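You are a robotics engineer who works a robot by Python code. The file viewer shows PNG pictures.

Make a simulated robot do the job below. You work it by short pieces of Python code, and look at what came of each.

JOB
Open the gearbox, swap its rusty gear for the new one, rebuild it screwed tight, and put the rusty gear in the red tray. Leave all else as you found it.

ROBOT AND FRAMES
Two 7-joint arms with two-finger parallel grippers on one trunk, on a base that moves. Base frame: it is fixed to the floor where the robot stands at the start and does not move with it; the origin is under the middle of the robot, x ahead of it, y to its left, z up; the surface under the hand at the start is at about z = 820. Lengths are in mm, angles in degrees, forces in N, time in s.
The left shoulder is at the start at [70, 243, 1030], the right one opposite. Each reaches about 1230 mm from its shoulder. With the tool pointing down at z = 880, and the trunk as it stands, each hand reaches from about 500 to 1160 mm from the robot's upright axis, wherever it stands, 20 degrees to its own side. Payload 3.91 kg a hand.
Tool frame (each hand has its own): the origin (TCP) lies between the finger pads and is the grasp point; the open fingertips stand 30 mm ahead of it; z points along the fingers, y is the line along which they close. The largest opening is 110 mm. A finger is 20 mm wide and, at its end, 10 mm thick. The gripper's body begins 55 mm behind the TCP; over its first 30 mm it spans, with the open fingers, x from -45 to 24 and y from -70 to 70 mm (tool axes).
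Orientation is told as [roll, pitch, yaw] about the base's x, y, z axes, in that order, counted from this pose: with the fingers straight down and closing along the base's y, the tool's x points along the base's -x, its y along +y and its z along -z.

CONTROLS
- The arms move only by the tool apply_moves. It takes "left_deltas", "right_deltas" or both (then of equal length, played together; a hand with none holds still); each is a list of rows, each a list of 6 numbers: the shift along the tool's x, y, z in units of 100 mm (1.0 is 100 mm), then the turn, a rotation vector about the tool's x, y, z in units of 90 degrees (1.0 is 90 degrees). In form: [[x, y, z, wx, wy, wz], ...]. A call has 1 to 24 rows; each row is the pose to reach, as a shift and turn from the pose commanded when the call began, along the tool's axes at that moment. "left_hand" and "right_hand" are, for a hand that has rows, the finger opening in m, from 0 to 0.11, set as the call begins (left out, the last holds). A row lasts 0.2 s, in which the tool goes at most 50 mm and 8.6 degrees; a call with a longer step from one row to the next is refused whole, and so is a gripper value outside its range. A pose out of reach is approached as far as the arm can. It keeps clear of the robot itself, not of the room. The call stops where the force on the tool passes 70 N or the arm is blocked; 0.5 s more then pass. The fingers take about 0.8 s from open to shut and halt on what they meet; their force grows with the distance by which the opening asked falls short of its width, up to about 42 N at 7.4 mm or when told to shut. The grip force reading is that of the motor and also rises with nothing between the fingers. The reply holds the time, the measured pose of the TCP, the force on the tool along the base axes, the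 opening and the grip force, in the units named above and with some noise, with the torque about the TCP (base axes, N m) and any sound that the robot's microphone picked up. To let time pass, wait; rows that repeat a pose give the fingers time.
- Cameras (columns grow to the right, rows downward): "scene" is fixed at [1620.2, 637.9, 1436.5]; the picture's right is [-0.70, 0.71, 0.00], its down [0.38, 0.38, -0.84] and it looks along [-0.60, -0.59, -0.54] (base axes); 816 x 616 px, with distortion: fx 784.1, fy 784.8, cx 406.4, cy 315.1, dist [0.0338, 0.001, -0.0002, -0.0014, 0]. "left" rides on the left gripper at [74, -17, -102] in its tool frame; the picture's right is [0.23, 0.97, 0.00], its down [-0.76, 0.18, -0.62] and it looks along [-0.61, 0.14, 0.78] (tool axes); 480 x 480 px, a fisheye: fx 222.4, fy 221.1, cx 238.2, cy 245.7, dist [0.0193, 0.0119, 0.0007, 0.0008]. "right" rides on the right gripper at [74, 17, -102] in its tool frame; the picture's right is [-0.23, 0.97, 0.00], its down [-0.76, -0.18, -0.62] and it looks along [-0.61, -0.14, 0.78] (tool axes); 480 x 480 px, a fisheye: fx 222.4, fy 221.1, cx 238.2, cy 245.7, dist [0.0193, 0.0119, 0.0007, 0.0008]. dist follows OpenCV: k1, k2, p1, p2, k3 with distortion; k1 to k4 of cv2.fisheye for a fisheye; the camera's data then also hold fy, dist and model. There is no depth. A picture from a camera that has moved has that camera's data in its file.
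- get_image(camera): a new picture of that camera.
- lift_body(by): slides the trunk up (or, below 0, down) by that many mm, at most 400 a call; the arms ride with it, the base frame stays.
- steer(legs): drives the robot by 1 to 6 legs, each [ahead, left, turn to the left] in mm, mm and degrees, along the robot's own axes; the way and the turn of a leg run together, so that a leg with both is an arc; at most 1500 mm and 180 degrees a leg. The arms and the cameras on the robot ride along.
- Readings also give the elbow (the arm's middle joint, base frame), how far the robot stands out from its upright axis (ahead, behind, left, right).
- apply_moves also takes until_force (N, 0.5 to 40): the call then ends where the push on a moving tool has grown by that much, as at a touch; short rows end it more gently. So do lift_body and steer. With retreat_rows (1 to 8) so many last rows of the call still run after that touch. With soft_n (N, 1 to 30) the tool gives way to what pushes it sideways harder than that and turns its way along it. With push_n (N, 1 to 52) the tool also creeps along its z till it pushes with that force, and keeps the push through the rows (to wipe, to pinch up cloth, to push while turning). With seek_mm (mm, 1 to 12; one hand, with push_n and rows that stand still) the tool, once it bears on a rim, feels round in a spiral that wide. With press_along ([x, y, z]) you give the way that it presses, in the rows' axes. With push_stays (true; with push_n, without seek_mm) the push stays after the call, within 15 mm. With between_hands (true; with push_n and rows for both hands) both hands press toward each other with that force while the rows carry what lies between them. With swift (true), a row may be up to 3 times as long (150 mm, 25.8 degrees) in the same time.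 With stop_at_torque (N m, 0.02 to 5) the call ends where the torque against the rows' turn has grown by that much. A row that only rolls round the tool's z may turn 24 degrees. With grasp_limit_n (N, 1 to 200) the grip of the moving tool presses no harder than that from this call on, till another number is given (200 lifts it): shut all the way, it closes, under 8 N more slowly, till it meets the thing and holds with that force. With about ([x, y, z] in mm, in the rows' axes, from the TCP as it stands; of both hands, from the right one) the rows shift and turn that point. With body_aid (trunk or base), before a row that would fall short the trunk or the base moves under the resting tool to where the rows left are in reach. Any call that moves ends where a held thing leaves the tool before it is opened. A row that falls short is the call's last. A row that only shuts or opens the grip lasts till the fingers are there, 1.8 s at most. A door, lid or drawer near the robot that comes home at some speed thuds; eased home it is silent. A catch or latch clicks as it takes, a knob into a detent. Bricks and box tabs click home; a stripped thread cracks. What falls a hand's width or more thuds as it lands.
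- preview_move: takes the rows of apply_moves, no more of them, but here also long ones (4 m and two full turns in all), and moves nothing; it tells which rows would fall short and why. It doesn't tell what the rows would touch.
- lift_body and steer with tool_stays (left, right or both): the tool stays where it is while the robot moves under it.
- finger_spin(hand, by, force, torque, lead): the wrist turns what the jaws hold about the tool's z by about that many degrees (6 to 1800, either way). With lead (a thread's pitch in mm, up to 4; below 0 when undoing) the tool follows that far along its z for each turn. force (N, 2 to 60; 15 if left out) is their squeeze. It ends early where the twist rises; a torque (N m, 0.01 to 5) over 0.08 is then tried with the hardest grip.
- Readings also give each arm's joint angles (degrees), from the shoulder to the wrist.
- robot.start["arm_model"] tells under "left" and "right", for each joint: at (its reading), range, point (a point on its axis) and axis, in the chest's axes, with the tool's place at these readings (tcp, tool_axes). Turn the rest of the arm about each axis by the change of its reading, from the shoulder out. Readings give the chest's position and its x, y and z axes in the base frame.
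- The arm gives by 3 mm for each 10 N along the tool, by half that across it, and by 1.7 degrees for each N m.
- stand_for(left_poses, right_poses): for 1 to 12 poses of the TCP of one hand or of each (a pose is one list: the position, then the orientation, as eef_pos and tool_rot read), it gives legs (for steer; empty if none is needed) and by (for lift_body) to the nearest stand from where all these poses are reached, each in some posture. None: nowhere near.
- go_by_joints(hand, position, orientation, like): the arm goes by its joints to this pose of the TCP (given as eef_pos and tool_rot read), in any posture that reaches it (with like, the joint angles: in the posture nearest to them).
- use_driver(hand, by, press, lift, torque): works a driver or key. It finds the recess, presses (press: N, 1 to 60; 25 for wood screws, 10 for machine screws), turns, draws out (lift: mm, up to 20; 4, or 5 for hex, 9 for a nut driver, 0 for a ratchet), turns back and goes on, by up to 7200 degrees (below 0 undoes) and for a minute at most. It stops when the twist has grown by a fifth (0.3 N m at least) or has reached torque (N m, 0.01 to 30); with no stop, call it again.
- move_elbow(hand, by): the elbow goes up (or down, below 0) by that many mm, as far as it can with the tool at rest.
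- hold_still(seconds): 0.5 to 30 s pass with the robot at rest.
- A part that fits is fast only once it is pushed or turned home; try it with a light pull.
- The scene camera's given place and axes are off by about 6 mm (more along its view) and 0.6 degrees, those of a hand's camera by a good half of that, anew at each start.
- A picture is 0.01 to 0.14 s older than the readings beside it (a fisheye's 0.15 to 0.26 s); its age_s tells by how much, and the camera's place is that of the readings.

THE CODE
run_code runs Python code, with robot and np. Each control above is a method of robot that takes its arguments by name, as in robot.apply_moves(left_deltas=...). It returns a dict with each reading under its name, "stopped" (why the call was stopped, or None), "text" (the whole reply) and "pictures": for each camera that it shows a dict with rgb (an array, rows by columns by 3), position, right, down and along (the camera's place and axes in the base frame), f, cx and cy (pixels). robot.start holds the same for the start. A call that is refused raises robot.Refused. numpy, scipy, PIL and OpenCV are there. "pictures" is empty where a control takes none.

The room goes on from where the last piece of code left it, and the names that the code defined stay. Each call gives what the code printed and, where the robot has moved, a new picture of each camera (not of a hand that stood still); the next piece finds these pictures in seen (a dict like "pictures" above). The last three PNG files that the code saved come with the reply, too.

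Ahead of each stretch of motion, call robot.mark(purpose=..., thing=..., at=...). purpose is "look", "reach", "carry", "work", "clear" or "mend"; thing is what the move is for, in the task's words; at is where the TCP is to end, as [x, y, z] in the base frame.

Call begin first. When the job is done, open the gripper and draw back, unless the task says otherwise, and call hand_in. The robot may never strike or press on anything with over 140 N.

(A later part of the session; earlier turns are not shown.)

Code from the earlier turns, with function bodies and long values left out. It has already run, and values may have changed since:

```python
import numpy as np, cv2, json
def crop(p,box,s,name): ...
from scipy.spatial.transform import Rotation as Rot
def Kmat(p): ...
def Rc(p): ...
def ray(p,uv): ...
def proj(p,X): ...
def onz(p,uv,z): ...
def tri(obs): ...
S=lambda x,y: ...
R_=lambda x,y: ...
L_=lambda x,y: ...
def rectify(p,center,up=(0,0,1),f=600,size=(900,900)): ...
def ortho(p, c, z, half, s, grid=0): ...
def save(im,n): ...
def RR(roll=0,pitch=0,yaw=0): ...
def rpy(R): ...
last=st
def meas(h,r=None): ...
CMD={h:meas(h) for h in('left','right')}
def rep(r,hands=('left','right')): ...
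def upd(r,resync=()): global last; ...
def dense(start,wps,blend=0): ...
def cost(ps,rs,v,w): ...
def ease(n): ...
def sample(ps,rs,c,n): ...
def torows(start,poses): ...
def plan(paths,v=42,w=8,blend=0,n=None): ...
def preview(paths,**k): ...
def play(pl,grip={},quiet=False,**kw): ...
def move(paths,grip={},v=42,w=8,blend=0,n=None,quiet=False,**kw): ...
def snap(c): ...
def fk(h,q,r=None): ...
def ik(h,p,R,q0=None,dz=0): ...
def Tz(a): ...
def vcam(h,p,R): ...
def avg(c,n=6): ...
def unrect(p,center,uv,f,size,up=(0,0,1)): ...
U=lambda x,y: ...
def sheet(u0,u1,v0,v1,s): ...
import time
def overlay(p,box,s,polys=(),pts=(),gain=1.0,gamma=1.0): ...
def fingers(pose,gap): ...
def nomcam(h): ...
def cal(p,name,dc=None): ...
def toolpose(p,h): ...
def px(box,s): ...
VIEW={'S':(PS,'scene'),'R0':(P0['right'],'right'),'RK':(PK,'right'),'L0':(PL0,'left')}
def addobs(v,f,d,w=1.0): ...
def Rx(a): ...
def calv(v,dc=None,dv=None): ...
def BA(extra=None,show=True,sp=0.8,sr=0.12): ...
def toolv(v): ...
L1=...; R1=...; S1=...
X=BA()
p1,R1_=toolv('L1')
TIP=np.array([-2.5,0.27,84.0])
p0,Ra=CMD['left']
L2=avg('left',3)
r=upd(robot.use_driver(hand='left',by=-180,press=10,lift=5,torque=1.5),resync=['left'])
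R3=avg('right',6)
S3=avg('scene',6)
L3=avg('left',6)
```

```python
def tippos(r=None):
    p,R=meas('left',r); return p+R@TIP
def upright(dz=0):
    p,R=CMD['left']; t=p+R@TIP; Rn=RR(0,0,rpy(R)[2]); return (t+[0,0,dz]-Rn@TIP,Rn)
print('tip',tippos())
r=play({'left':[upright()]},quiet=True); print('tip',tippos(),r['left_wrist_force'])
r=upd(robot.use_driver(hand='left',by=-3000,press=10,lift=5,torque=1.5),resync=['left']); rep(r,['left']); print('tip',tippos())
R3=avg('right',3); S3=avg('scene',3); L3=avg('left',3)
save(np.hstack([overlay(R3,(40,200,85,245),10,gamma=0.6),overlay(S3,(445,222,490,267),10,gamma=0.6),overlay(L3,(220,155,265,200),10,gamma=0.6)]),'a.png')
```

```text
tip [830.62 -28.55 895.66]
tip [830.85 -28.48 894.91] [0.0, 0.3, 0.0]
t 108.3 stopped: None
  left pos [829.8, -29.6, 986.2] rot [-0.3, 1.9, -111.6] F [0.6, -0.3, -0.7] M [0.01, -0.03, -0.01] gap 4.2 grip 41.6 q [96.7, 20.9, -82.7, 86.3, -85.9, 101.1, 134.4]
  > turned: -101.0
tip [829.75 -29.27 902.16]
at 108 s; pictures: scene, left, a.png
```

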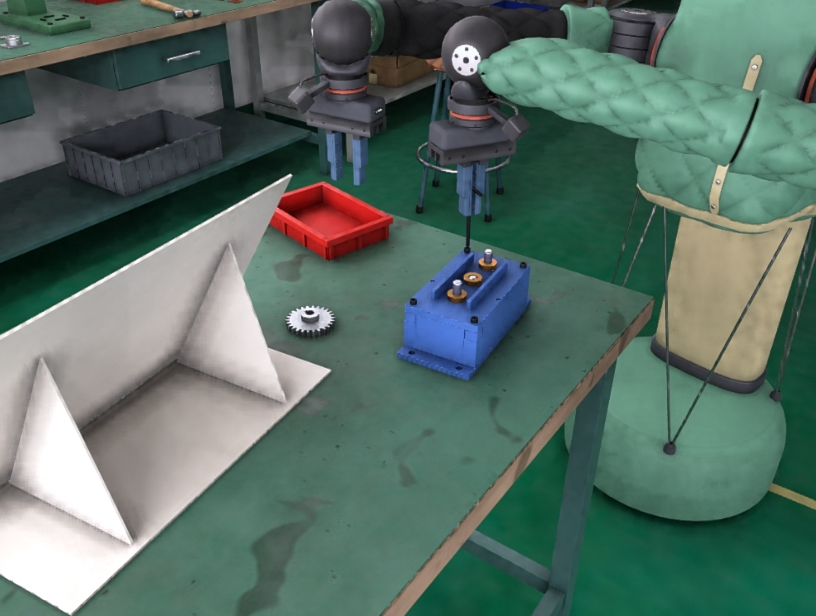

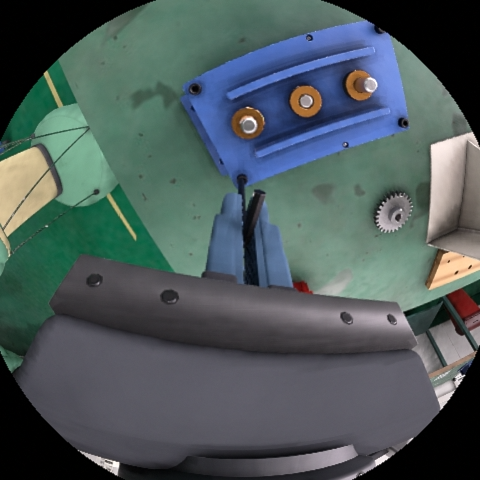

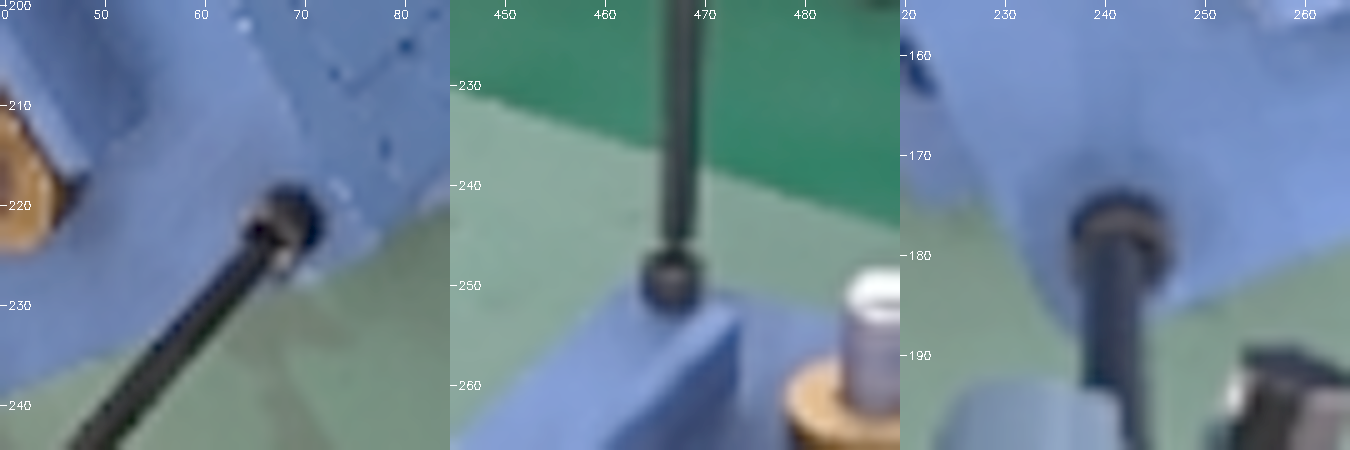

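```python
def yawof(h):
    # unwrapped yaw from joint 7
    y=rpy(CMD[h][1])[2]; j=last[h+'_joint angles'][6]; g=(j+114) if h=='left' else -(j+120)
    return y+360*round((g-y)/360)
def tippath(wps,yaw1,v=30,w=8.3,blend=8):
    p,R=CMD['left']; y0=yawof('left'); t0=p+R@TIP; tilt=Rot.from_matrix(R@RR(0,0,y0).T).as_rotvec()
    ps,_=dense((t0,R),[(np.array(q,float),R) for q in wps],blend); c=np.r_[0,np.cumsum(np.linalg.norm(np.diff(ps,axis=0),axis=1)+1e-9)]
    T=max(c[-1]/v,abs(yaw1-y0)/w); n=1
    while ease(n)[1]<T:n+=1
    out=[]
    for s in ease(n)[0]:
        t=np.array([np.interp(s*c[-1],c,ps[:,k]) for k in range(3)]); Rn=Rot.from_rotvec(tilt*(1-s)).as_matrix()@RR(0,0,y0+(yaw1-y0)*s)
        out.append((t-Rn@TIP,Rn))
    return out
def findhead(pc,guess,z,show=None,rad=7.5):
    # centroid of the dark head, taken at half its height
    s=8;half=12; c=np.array(guess[:2],float)
    for _ in range(3):
        im=ortho(pc,c,z-3,half,s).astype(float); n=im.shape[0]; u,v=np.meshgrid(np.arange(n),np.arange(n))
        b=im[...,2]; rr=np.hypot(u-n/2,v-n/2)/s; bg=np.median(b[(rr>7)&(rr<8.5)])
        m=np.clip((0.8*bg-b)/(0.25*bg),0,1)*(rr<rad)
        c=c+np.array([half-(m*v).sum()/m.sum()/s,half-(m*u).sum()/m.sum()/s])
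    return np.r_[c,z]
print('check on first screw',findhead(calv('L1'),X['sNR'],896.2),X['sNR'],findhead(calv('L1'),X['sNL'],896.2),X['sNL'])
def over(name,yaw=0,z=896.2,via=()):
    S_=X[name]; t0=CMD['left'][0]+CMD['left'][1]@TIP
    rows=tippath([(t0[0],t0[1],t0[2]+14),*via,(S_[0],S_[1],z+27)],yaw)
    r=play({'left':rows})
    L=avg('left',3); pc=cal(L,'left'); p,R=toolpose(L,'left'); h=findhead(pc,S_,z); t=p+R@TIP
    print('head',h,'model',S_,'tip',t,'offset',h-t)
    uv=proj(pc,h).round().astype(int)
    save(overlay(pc,(uv[0]-35,uv[1]-25,uv[0]+35,uv[1]+35),10,pts=[h,t],gamma=0.7),'a.png')
    return h-t,L
robot.mark(purpose='carry',thing='hex key to the near left screw',at=[804,55,1007])
off,L=over('sNL',0)
```

```text
check on first screw [830.98 -28.81 896.2 ] [830.56 -29.04 896.23] [806.15  55.56 896.2 ] [806.49  54.98 896.26]
t 115.5 stopped: None
  left pos [806.4, 56.6, 1007.5] rot [0.0, -0.2, 0.2] F [0.8, 0.0, 0.2] M [0.0, 0.0, -0.05] gap 4.2 grip 42.1 q [97.3, 30.1, -81.1, 93.8, -83.4, 101.7, -115.1]
  > left joints allow a turn about the tool's z of: [50.0, -290.0]
head [808.5   56.35 896.2 ] model [806.49  54.98 896.26] tip [809.28  56.08 922.66] offset [ -0.78   0.26 -26.46]
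at 115 s; pictures: scene, left, a.png
```

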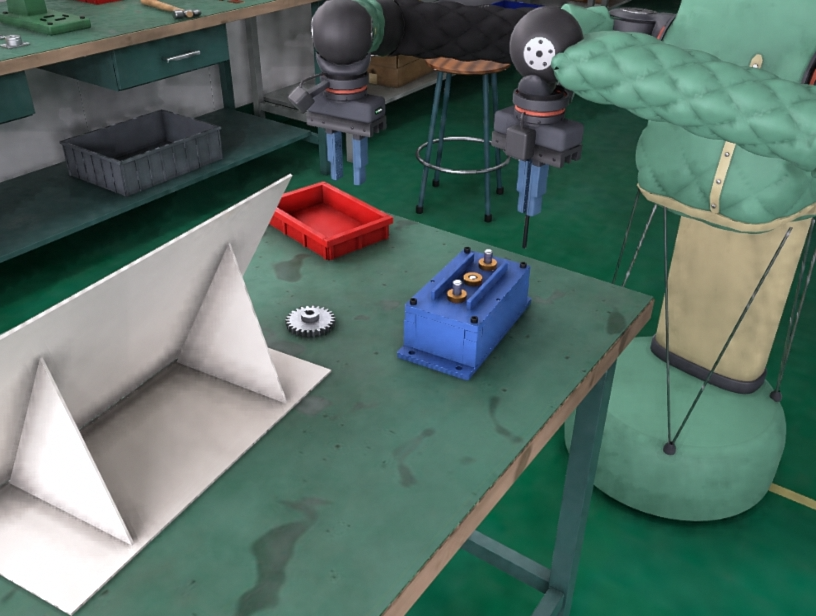

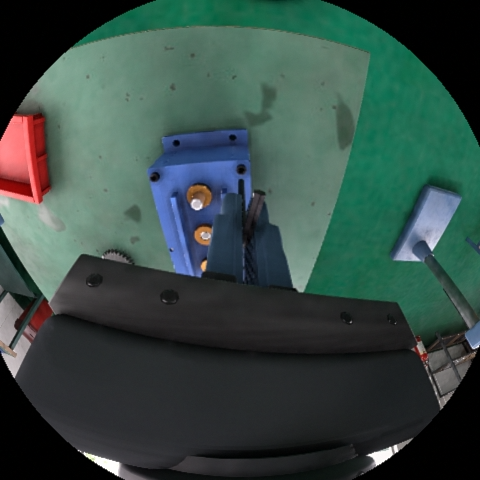

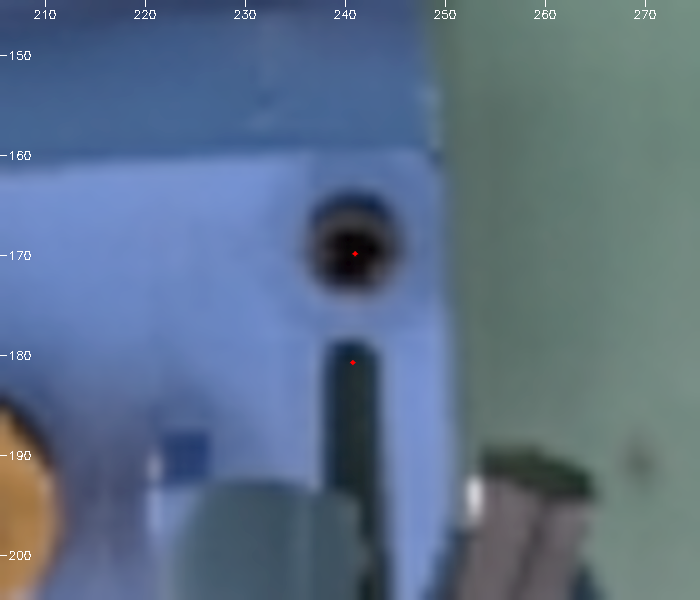

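```python
def drive(off,by,name,torque=1.5,gap=5):
    p0,Ra=CMD['left']; tgt=p0+off+[0,0,gap]
    robot.mark(purpose='work',thing=name,at=list(map(float,tgt-[0,0,gap+3])))
    move({'left':[(tgt,Ra)]},v=12,quiet=True)
    r=upd(robot.use_driver(hand='left',by=by,press=10,lift=5,torque=torque),resync=['left']); rep(r,['left']); print('tip',tippos()); return r
r=drive(off,-150,'near left cover screw')
S3=avg('scene',3); save(overlay(cal(S3,'scene'),(395,195,545,385),6,pts=[X[k] for k in('sNR','sNL','sFR','sFL')],gamma=0.7),'b.png')
if not r['stopped'] and r['turned']<-100:
    robot.mark(purpose='carry',thing='hex key to the far left screw',at=[960,100,1007])
    off,L=over('sFL',0)
```

```text
t 139.4 stopped: None
  left pos [806.2, 55.0, 978.4] rot [-0.7, 2.0, -169.4] F [2.5, 0.1, 0.1] M [-0.02, -0.06, 0.0] gap 4.2 grip 41.8 q [97.8, 30.6, -84.7, 95.3, -85.1, 98.5, 75.7]
  > turned: -149.0
tip [806.49  55.82 894.37]
t 145.2 stopped: None
  left pos [960.9, 98.4, 1006.6] rot [0.0, 0.1, -0.1] F [0.3, -0.6, -0.7] M [-0.02, -0.02, 0.0] gap 4.2 grip 42.1 q [96.7, 23.0, -81.1, 67.6, -89.0, 102.5, -134.9]
  > left joints allow a turn about the tool's z of: [30.0, -310.0]
head [965.62 101.3  896.2 ] model [963.01 100.2  896.16] tip [963.3   98.23 922.87] offset [  2.32   3.07 -26.67]
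at 145 s; pictures: scene, left, b.png, a.png
```

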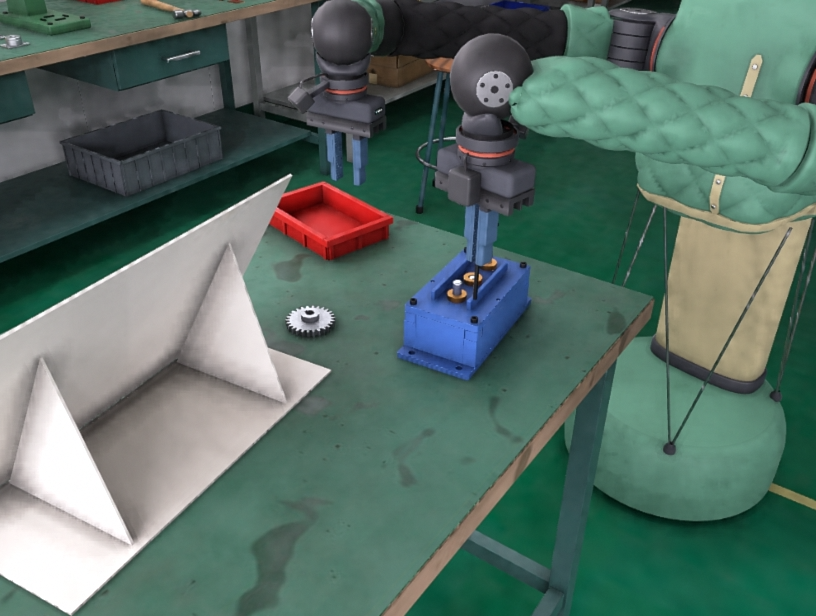

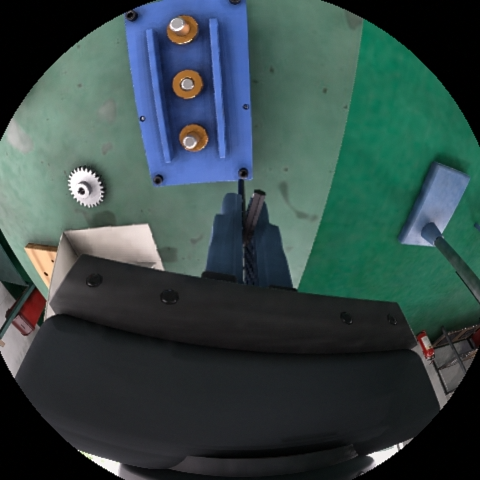

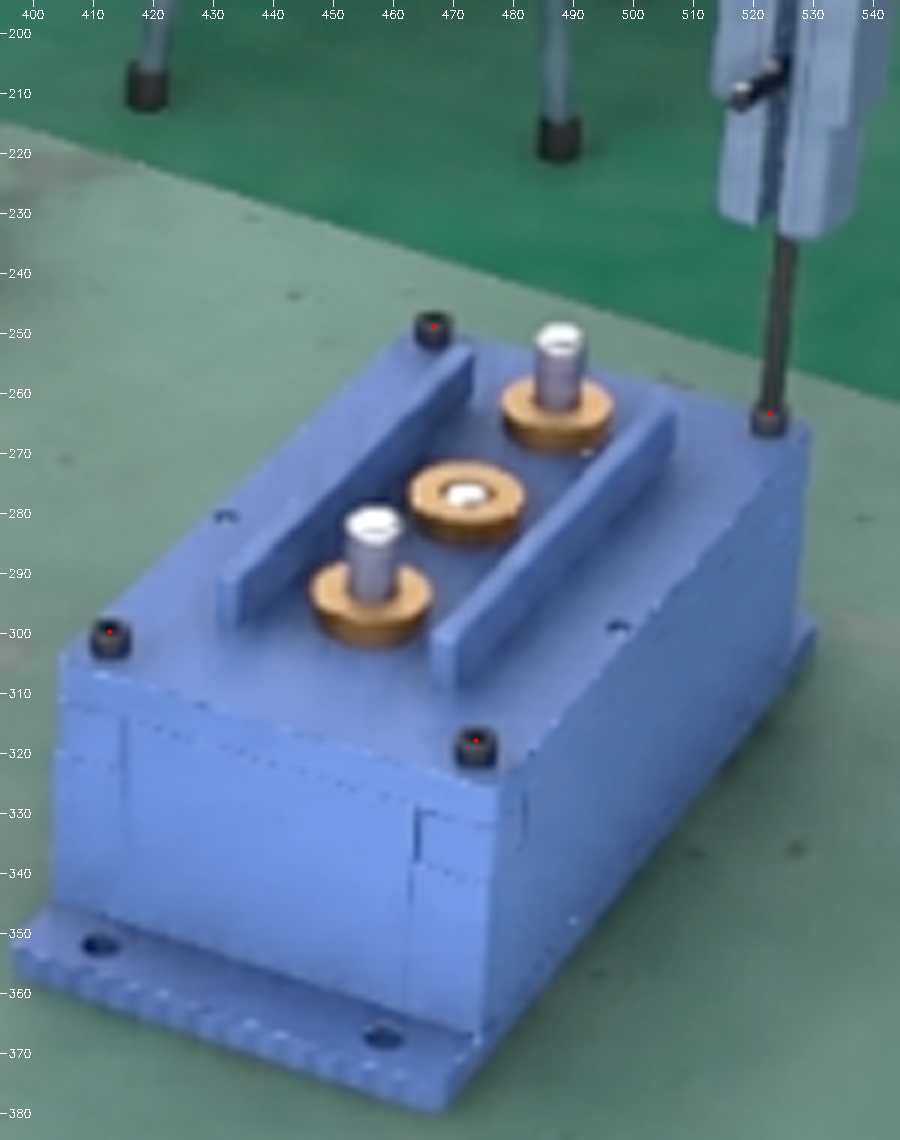

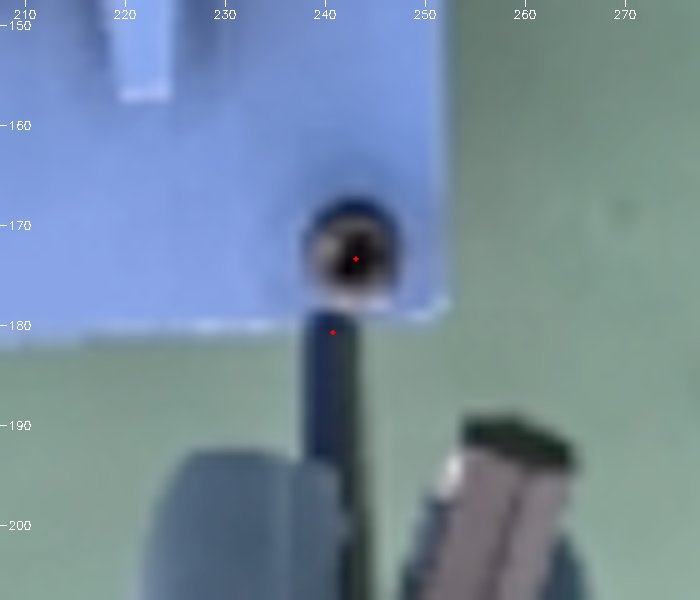

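```python
LFL=L
r=drive(off-[0.7,0,0],-150,'far left cover screw')
if not r['stopped'] and r['turned']<-100:
    robot.mark(purpose='carry',thing='hex key to the far right screw',at=[985,16,1007])
    off,L=over('sFR',0)
```

```text
t 206.7 stopped: None
  left pos [966.0, 103.2, 979.5] rot [-0.1, 1.0, -98.1] F [-0.1, -1.0, 1.1] M [-0.09, -0.04, 0.01] gap 4.2 grip 41.7 q [94.1, 23.0, -79.5, 67.9, -92.3, 102.8, 126.7]
  > turned: -149.0
tip [965.98 102.16 895.47]
t 214.0 stopped: None
  left pos [982.3, 14.8, 1005.9] rot [0.7, 0.1, 0.1] F [-0.3, -0.4, -0.3] M [0.0, 0.0, 0.01] gap 4.2 grip 42.2 q [97.0, 13.6, -80.7, 58.4, -90.8, 102.8, -134.9]
  > left joints allow a turn about the tool's z of: [30.0, -310.0]
head [991.64  15.54 896.2 ] model [987.29  16.12 896.21] tip [986.51  14.31 922.61] offset [  5.13   1.23 -26.41]
at 214 s; pictures: scene, left, a.png
```

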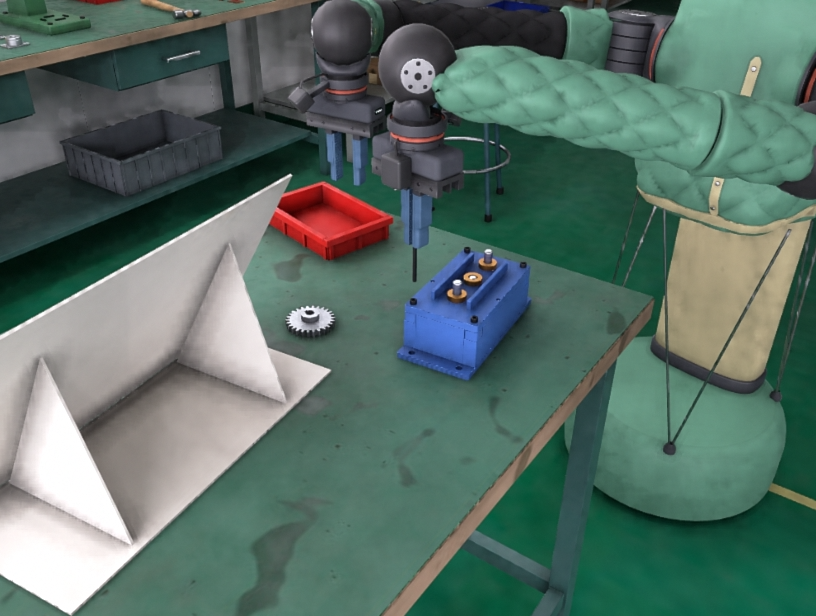

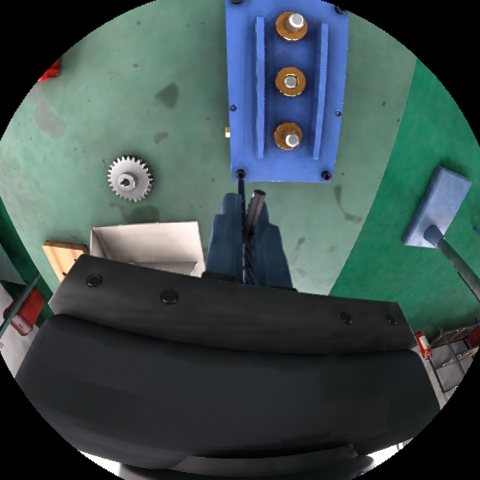

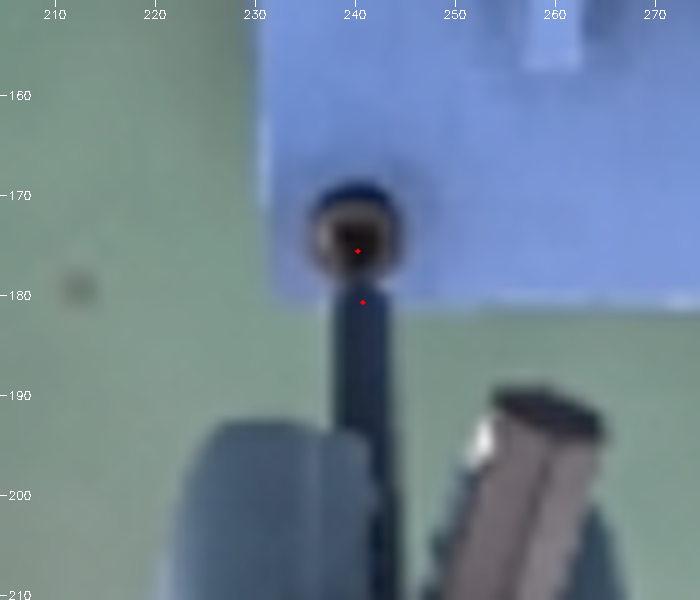

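```python
LFR=L
p,R=toolpose(L,'left'); h=onz(cal(L,'left'),(240.1,174.3),896.2); off=h-(p+R@TIP); print(h,off)
r=drive(off,-150,'far right cover screw')
S3=avg('scene',6); save(np.hstack([overlay(S1,(400,235,535,335),5,gamma=0.7),overlay(S3,(400,235,535,335),5,gamma=0.7)]),'b.png')
```

```text
[990.32  15.06 896.2 ] [  3.81   0.75 -26.41]
t 236.9 stopped: None
  left pos [990.2, 18.1, 979.5] rot [-0.3, 2.1, -177.2] F [1.2, 0.1, -0.5] M [-0.01, -0.15, 0.0] gap 4.2 grip 42.4 q [95.4, 14.5, -81.0, 60.0, -92.8, 99.8, 48.2]
  > turned: -149.0
tip [990.77  18.3  895.46]
at 237 s; pictures: scene, left, b.png
```

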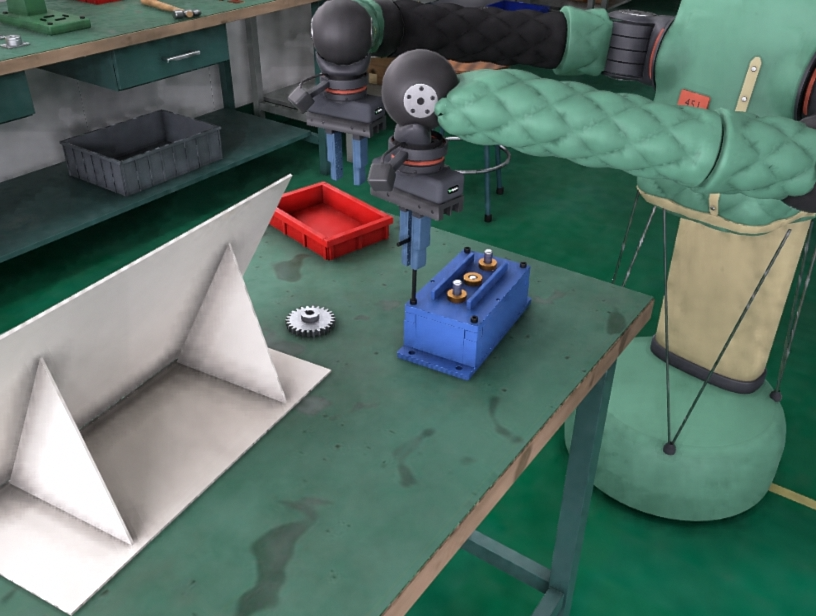

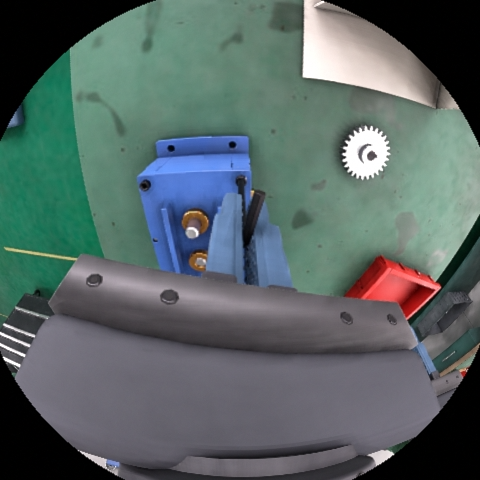

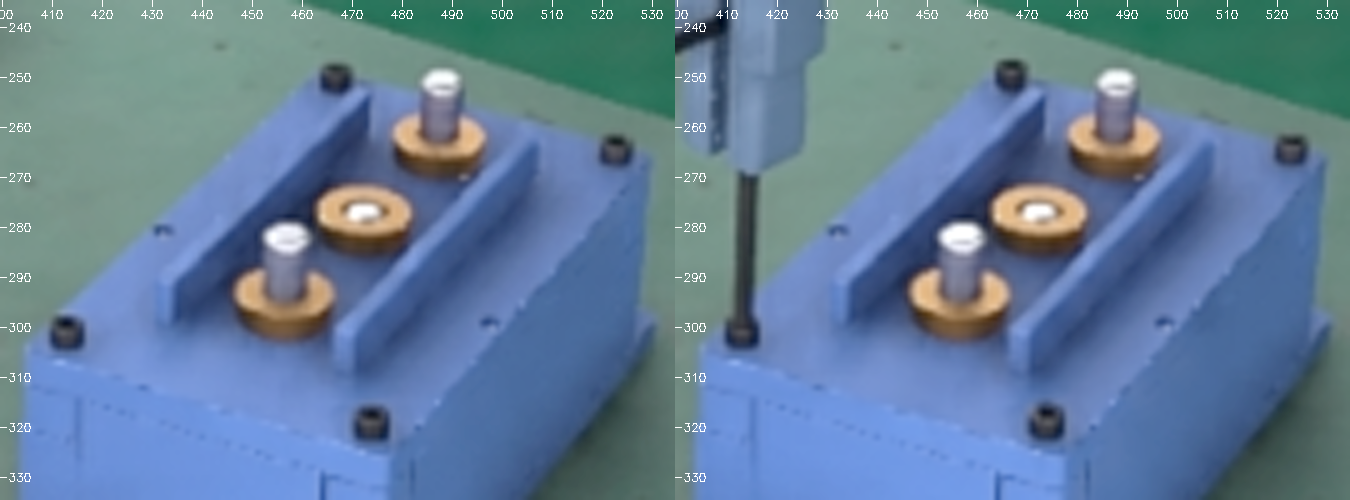

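```python
LNEW=avg('left',5)
BC=(X['sNR']+X['sNL']+X['sFR']+X['sFL'])/4; BA_=16.08
def bx(u,v,z,c=None):
    c=BC if c is None else c; a=np.radians(BA_); return np.array([c[0]+u*np.cos(a)-v*np.sin(a),c[1]+u*np.sin(a)+v*np.cos(a),z])
def tobx(P,c=None):
    c=BC if c is None else c; a=np.radians(BA_); d=np.array(P[:2])-c[:2]; return np.array([d[0]*np.cos(a)+d[1]*np.sin(a),-d[0]*np.sin(a)+d[1]*np.cos(a),P[2]])
def orthob(p,z,hu=110,hv=65,s=6,c=(0,0),gamma=0.75):
    # picture right = +u (far end), picture up = +v (left side)
    uu,vv=np.meshgrid(np.arange(-hu,hu,1/s)+c[0],np.arange(hv,-hv,-1/s)+c[1]); a=np.radians(BA_)
    Xg=np.stack([BC[0]+uu*np.cos(a)-vv*np.sin(a),BC[1]+uu*np.sin(a)+vv*np.cos(a),np.full(uu.shape,float(z))],-1)
    m=proj(p,Xg).astype(np.float32); im=cv2.remap(np.asarray(p['rgb']).astype(np.uint8),m[...,0],m[...,1],cv2.INTER_CUBIC)
    im=(255*(im/255.)**gamma).astype(np.uint8)
    for u in range(int(np.ceil((c[0]-hu)/10))*10,int(c[0]+hu),10):
        x=int(round((u-c[0]+hu)*s)); cv2.putText(im,str(u),(x-10,12),0,0.38,(255,255,0),1)
        for v in range(int(np.ceil((c[1]-hv)/10))*10,int(c[1]+hv),10):
            y=int(round((c[1]+hv-v)*s)); cv2.circle(im,(x,y),1,(255,255,0),-1); cv2.putText(im,str(v),(2,y+4),0,0.38,(255,255,0),1)
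    return im
print(BC,{k:tobx(X[k]) for k in('sNR','sFL','shN','shM','shF','dR','dL')})
t0=CMD['left'][0]+CMD['left'][1]@TIP
rowsL=tippath([(t0[0],t0[1],t0[2]+30),(960,130,930),(860,245,920)],196,v=35,blend=15)
RS=RR(0,0,-164)
pr=plan({'right':[((X['sNR'][0],X['sNR'][1],955),RS)]},v=35)['right']; print(len(rowsL),len(pr))
n=len(rowsL)+3
PLN={'left':rowsL+[rowsL[-1]]*3,'right':[CMD['right']]*(n-len(pr))+pr}
pv=robot.preview_move(**{h+'_deltas':torows(CMD[h],PLN[h]) for h in PLN})['text']; print(pv)
if 'every row' in pv:
    robot.mark(purpose='reach',thing='near right cover screw',at=[831,-29,922])
    r=play(PLN,grip={'right':18})
    RA=avg('right',4); LA=avg('left',4); pc=cal(RA,'right'); p,R=toolpose(RA,'right'); h=findhead(pc,X['sNR'],897); print(p,h,h-p)
    save(overlay(pc,(180,130,290,240),8,fingers((p,R),18),pts=[h],gamma=0.7),'a.png')
    save(orthob(cal(L3,'left'),902),'b.png')
```

```text
[896.83  35.57 896.22] {'sNR': array([-81.58, -43.72, 896.23]), 'sFL': array([ 81.48,  43.78, 896.16]), 'shN': array([-56.59,   0.19, 915.9 ]), 'shM': array([ -7.29,  -0.05, 898.81]), 'shF': array([ 42.88,   0.18, 916.04]), 'dR': array([ 18.01, -48.2 , 891.31]), 'dL': array([ 17.48,  48.74, 891.55])}
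10 8
every row is in reach
t 240.7 stopped: None
  left pos [862.5, 247.3, 1003.8] rot [-0.1, -0.6, -164.4] F [0.8, -0.2, 0.2] M [-0.01, 0.0, 0.01] gap 4.2 grip 42.2 q [96.4, 41.7, -80.4, 88.0, -85.7, 104.0, 62.8]
  right pos [829.3, -28.6, 956.8] rot [-0.4, -0.1, -164.0] F [0.5, -0.3, 0.5] M [0.0, 0.0, 0.01] gap 18.3 grip 0.1 q [94.9, 27.1, -83.1, 90.4, -85.7, 98.5, 47.8]
  > left joints allow a turn about the tool's z of: [230.0, -110.0]
  > right joints allow a turn about the tool's z of: [120.0, -210.0]
[827.35 -28.65 955.85] [829.18 -29.32 897.  ] [  1.83  -0.66 -58.85]
at 241 s; pictures: scene, right, left, a.png, b.png
```

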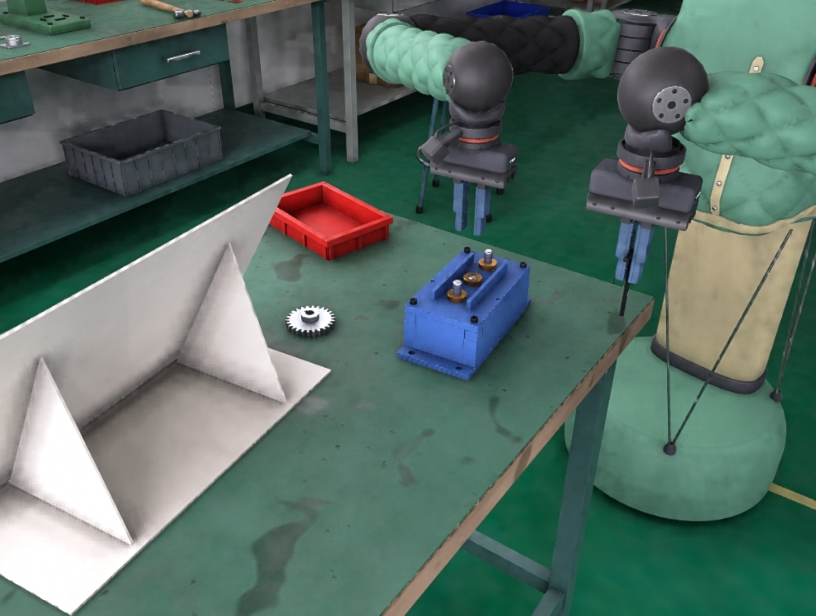

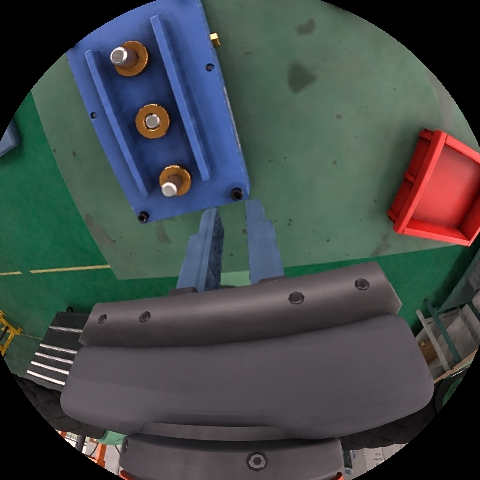

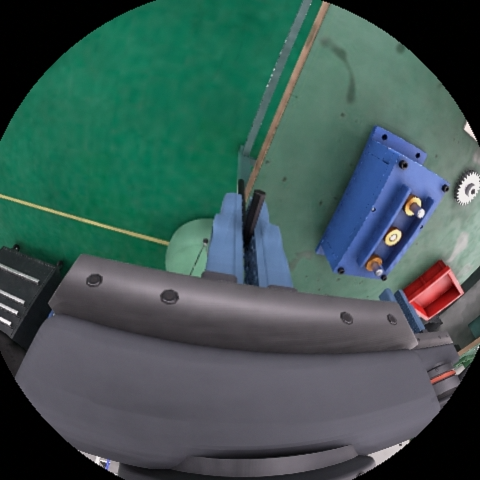

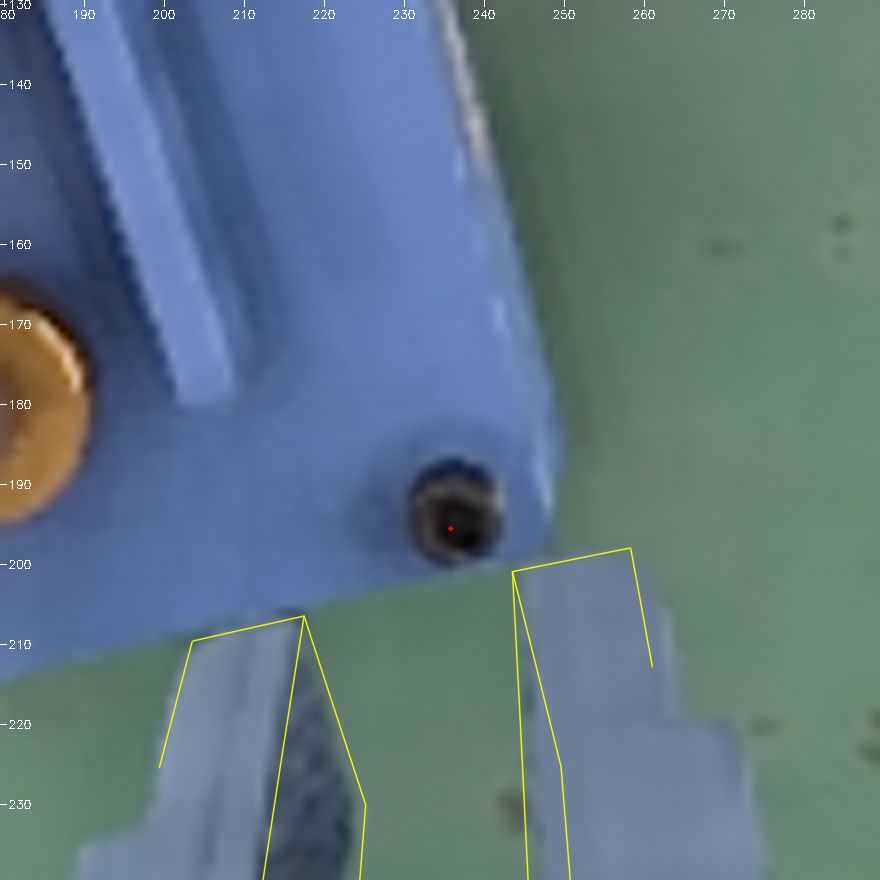

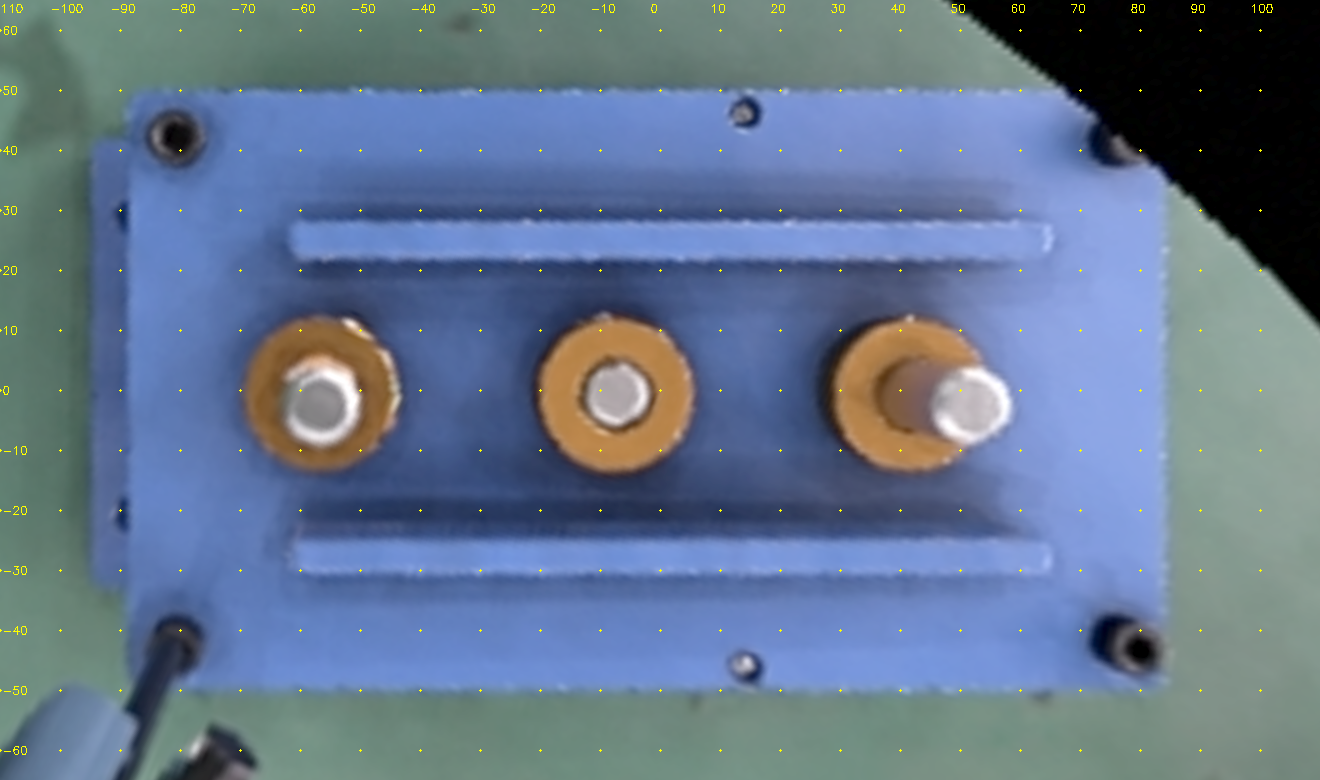

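```python
h=onz(pc,(236.5,195.2),897); d=h-p; print(h,d)
p0,Ra=CMD['right']; tgt=p0+[d[0],d[1],922.2-p[2]]
r=move({'right':[(tgt+[0,0,14],Ra),(tgt,Ra)]},v=14,blend=4)
RB=avg('right',3); pb,Rb=toolpose(RB,'right'); print(pb)
save(overlay(cal(RB,'right'),(190,170,280,250),9,fingers((pb,Rb),18),pts=[[pb[0],pb[1],897]],gamma=0.7),'a.png')
```

```text
[829.55 -29.83 897.  ] [  2.2   -1.17 -58.85]
t 241.8 stopped: None
  right pos [831.3, -30.5, 922.5] rot [-0.4, -0.1, -164.0] F [0.6, -0.4, -0.5] M [0.0, 0.04, 0.0] gap 18.3 grip 0.1 q [93.0, 27.6, -84.0, 90.9, -87.4, 96.8, 47.6]
  > right joints allow a turn about the tool's z of: [120.0, -210.0]
[829.66 -30.13 922.27]
at 242 s; pictures: scene, right, a.png
```

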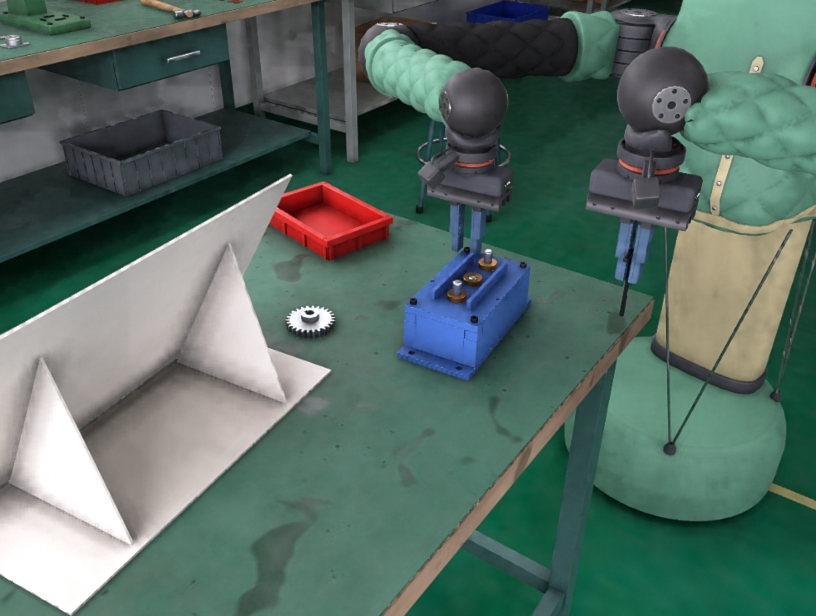

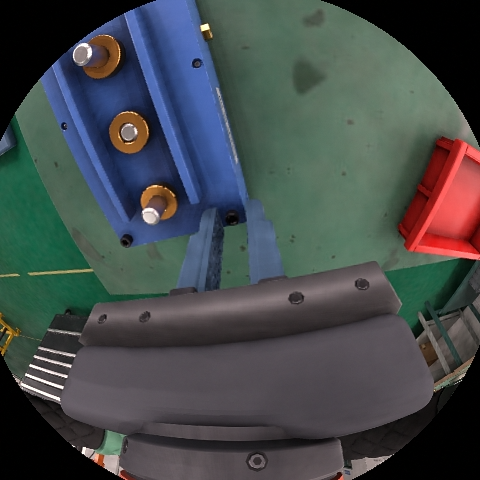

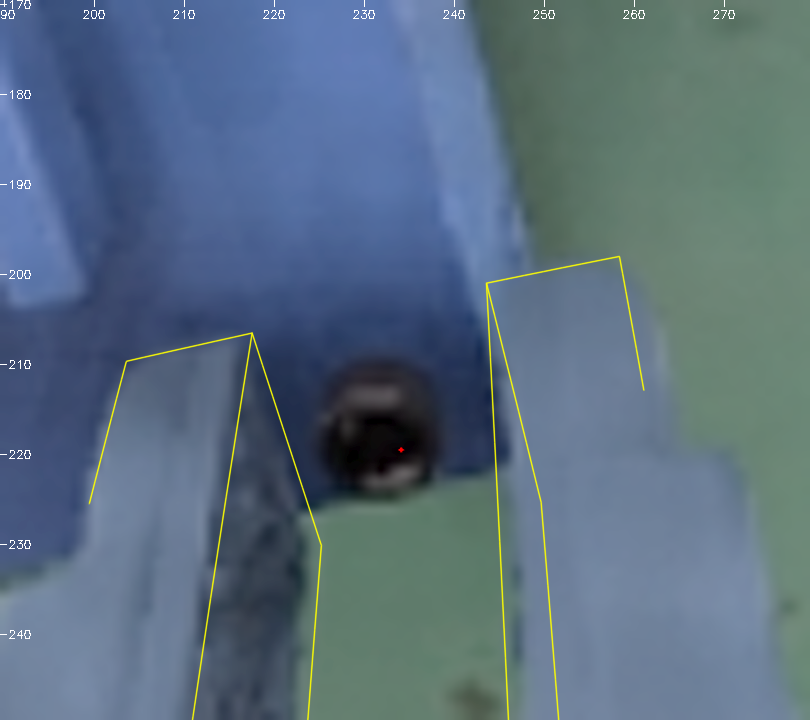

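```python
h=onz(cal(RB,'right'),(231.7,218.9),897); d=h-(pb+Rb@[0,0,pb[2]-897]); print(d)
p0,Ra=CMD['right']
robot.mark(purpose='work',thing='near right cover screw',at=[830,-29,930])
play({'right':[(p0+[d[0],d[1],0],Ra)]},quiet=True)
r=upd(robot.finger_spin(hand='right',by=-1800,lead=-1.0,force=15),resync=['right']); rep(r,['right'])
RB=avg('right',3); pb,Rb=toolpose(RB,'right'); print(pb); S3=avg('scene',3)
save(np.hstack([overlay(cal(RB,'right'),(195,180,275,250),8,pts=[pb+Rb@[0,0,25]],gamma=0.7),overlay(S3,(430,205,510,275),8,gamma=0.7)]),'a.png')
```

```text
[ 0.52  1.5  -0.  ]
t 310.7 stopped: None
  right pos [831.7, -29.6, 925.4] rot [0.7, 0.9, 27.0] F [-0.4, 0.5, -0.3] M [0.0, 0.0, -0.02] gap 15.7 grip 0.1 q [88.5, 26.4, -77.3, 90.1, -90.9, 102.0, -143.5]
  > fingers rolled: -1090.0
  > strokes: 7
[829.96 -28.9  924.29]
at 311 s; pictures: scene, right, a.png
```

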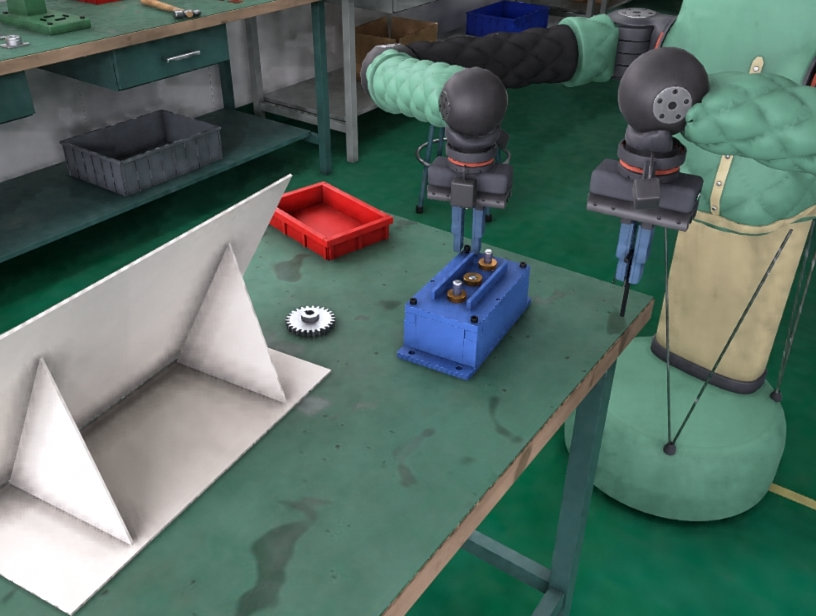

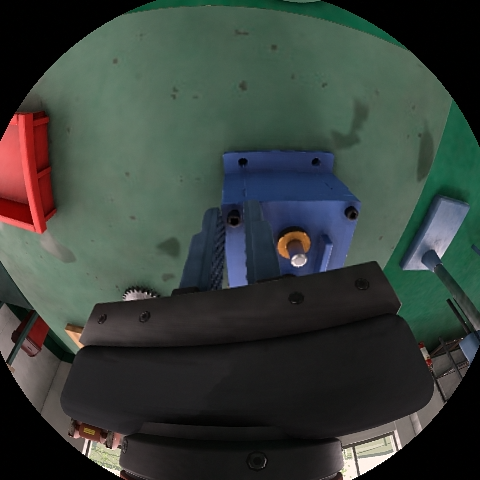

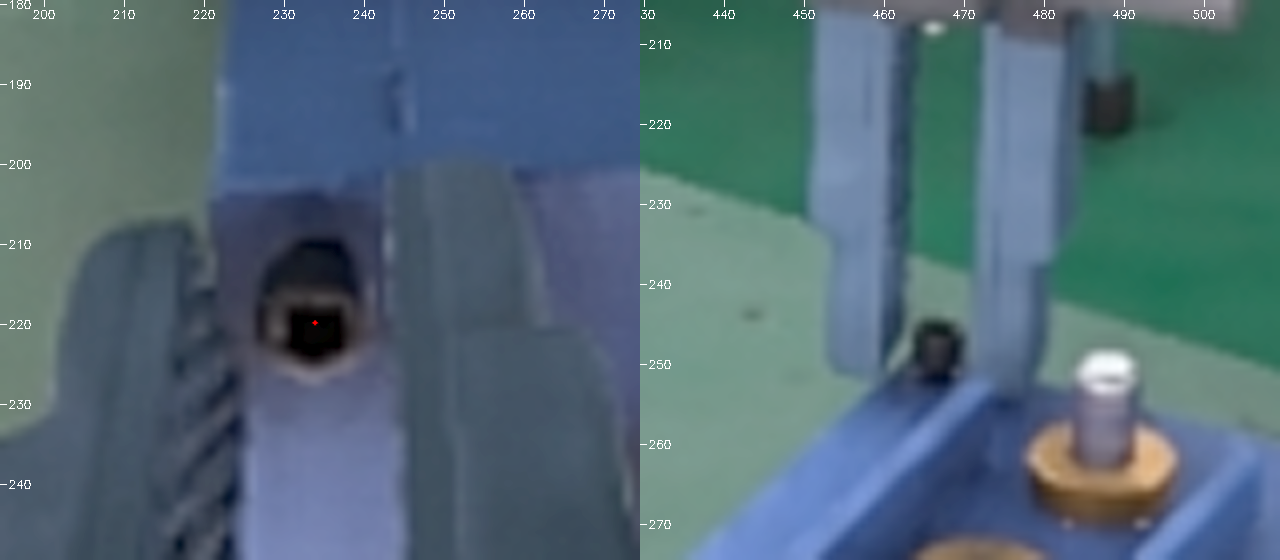

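```python
def spin_out(maxcalls=3):
    for i in range(maxcalls):
        t=time.time(); r=upd(robot.finger_spin(hand='right',by=-1800,lead=-1.0,force=15),resync=['right']); rep(r,['right']); print('wall',round(time.time()-t))
        if r['stopped'] or r['right_grasp_force']>3 or abs(r['fingers rolled'])<700: break
    return r
def lookspin(sbox):
    RB=avg('right',3); pb,Rb=toolpose(RB,'right'); print(pb); S3=avg('scene',3)
    save(np.hstack([overlay(cal(RB,'right'),(195,180,275,250),8,pts=[pb+Rb@[0,0,25]],gamma=0.7),overlay(S3,(sbox[0]-40,sbox[1]-45,sbox[0]+40,sbox[1]+25),8,gamma=0.7)]),'a.png')
r=spin_out(1); lookspin((467,250))
```

```text
t 338.0 stopped: it has come off its thread and is still held
  right pos [832.7, -28.1, 929.6] rot [0.6, 0.7, 26.9] F [0.4, -1.0, 0.0] M [0.03, 0.0, 0.0] gap 8.7 grip 21.1 q [88.5, 26.4, -76.8, 90.1, -91.1, 102.4, -143.5]
  > fingers rolled: -360.0
  > strokes: 3
  > stopped: it has come off its thread and is still held
wall 67
[833.08 -28.67 930.54]
at 338 s; pictures: scene, right, a.png
```

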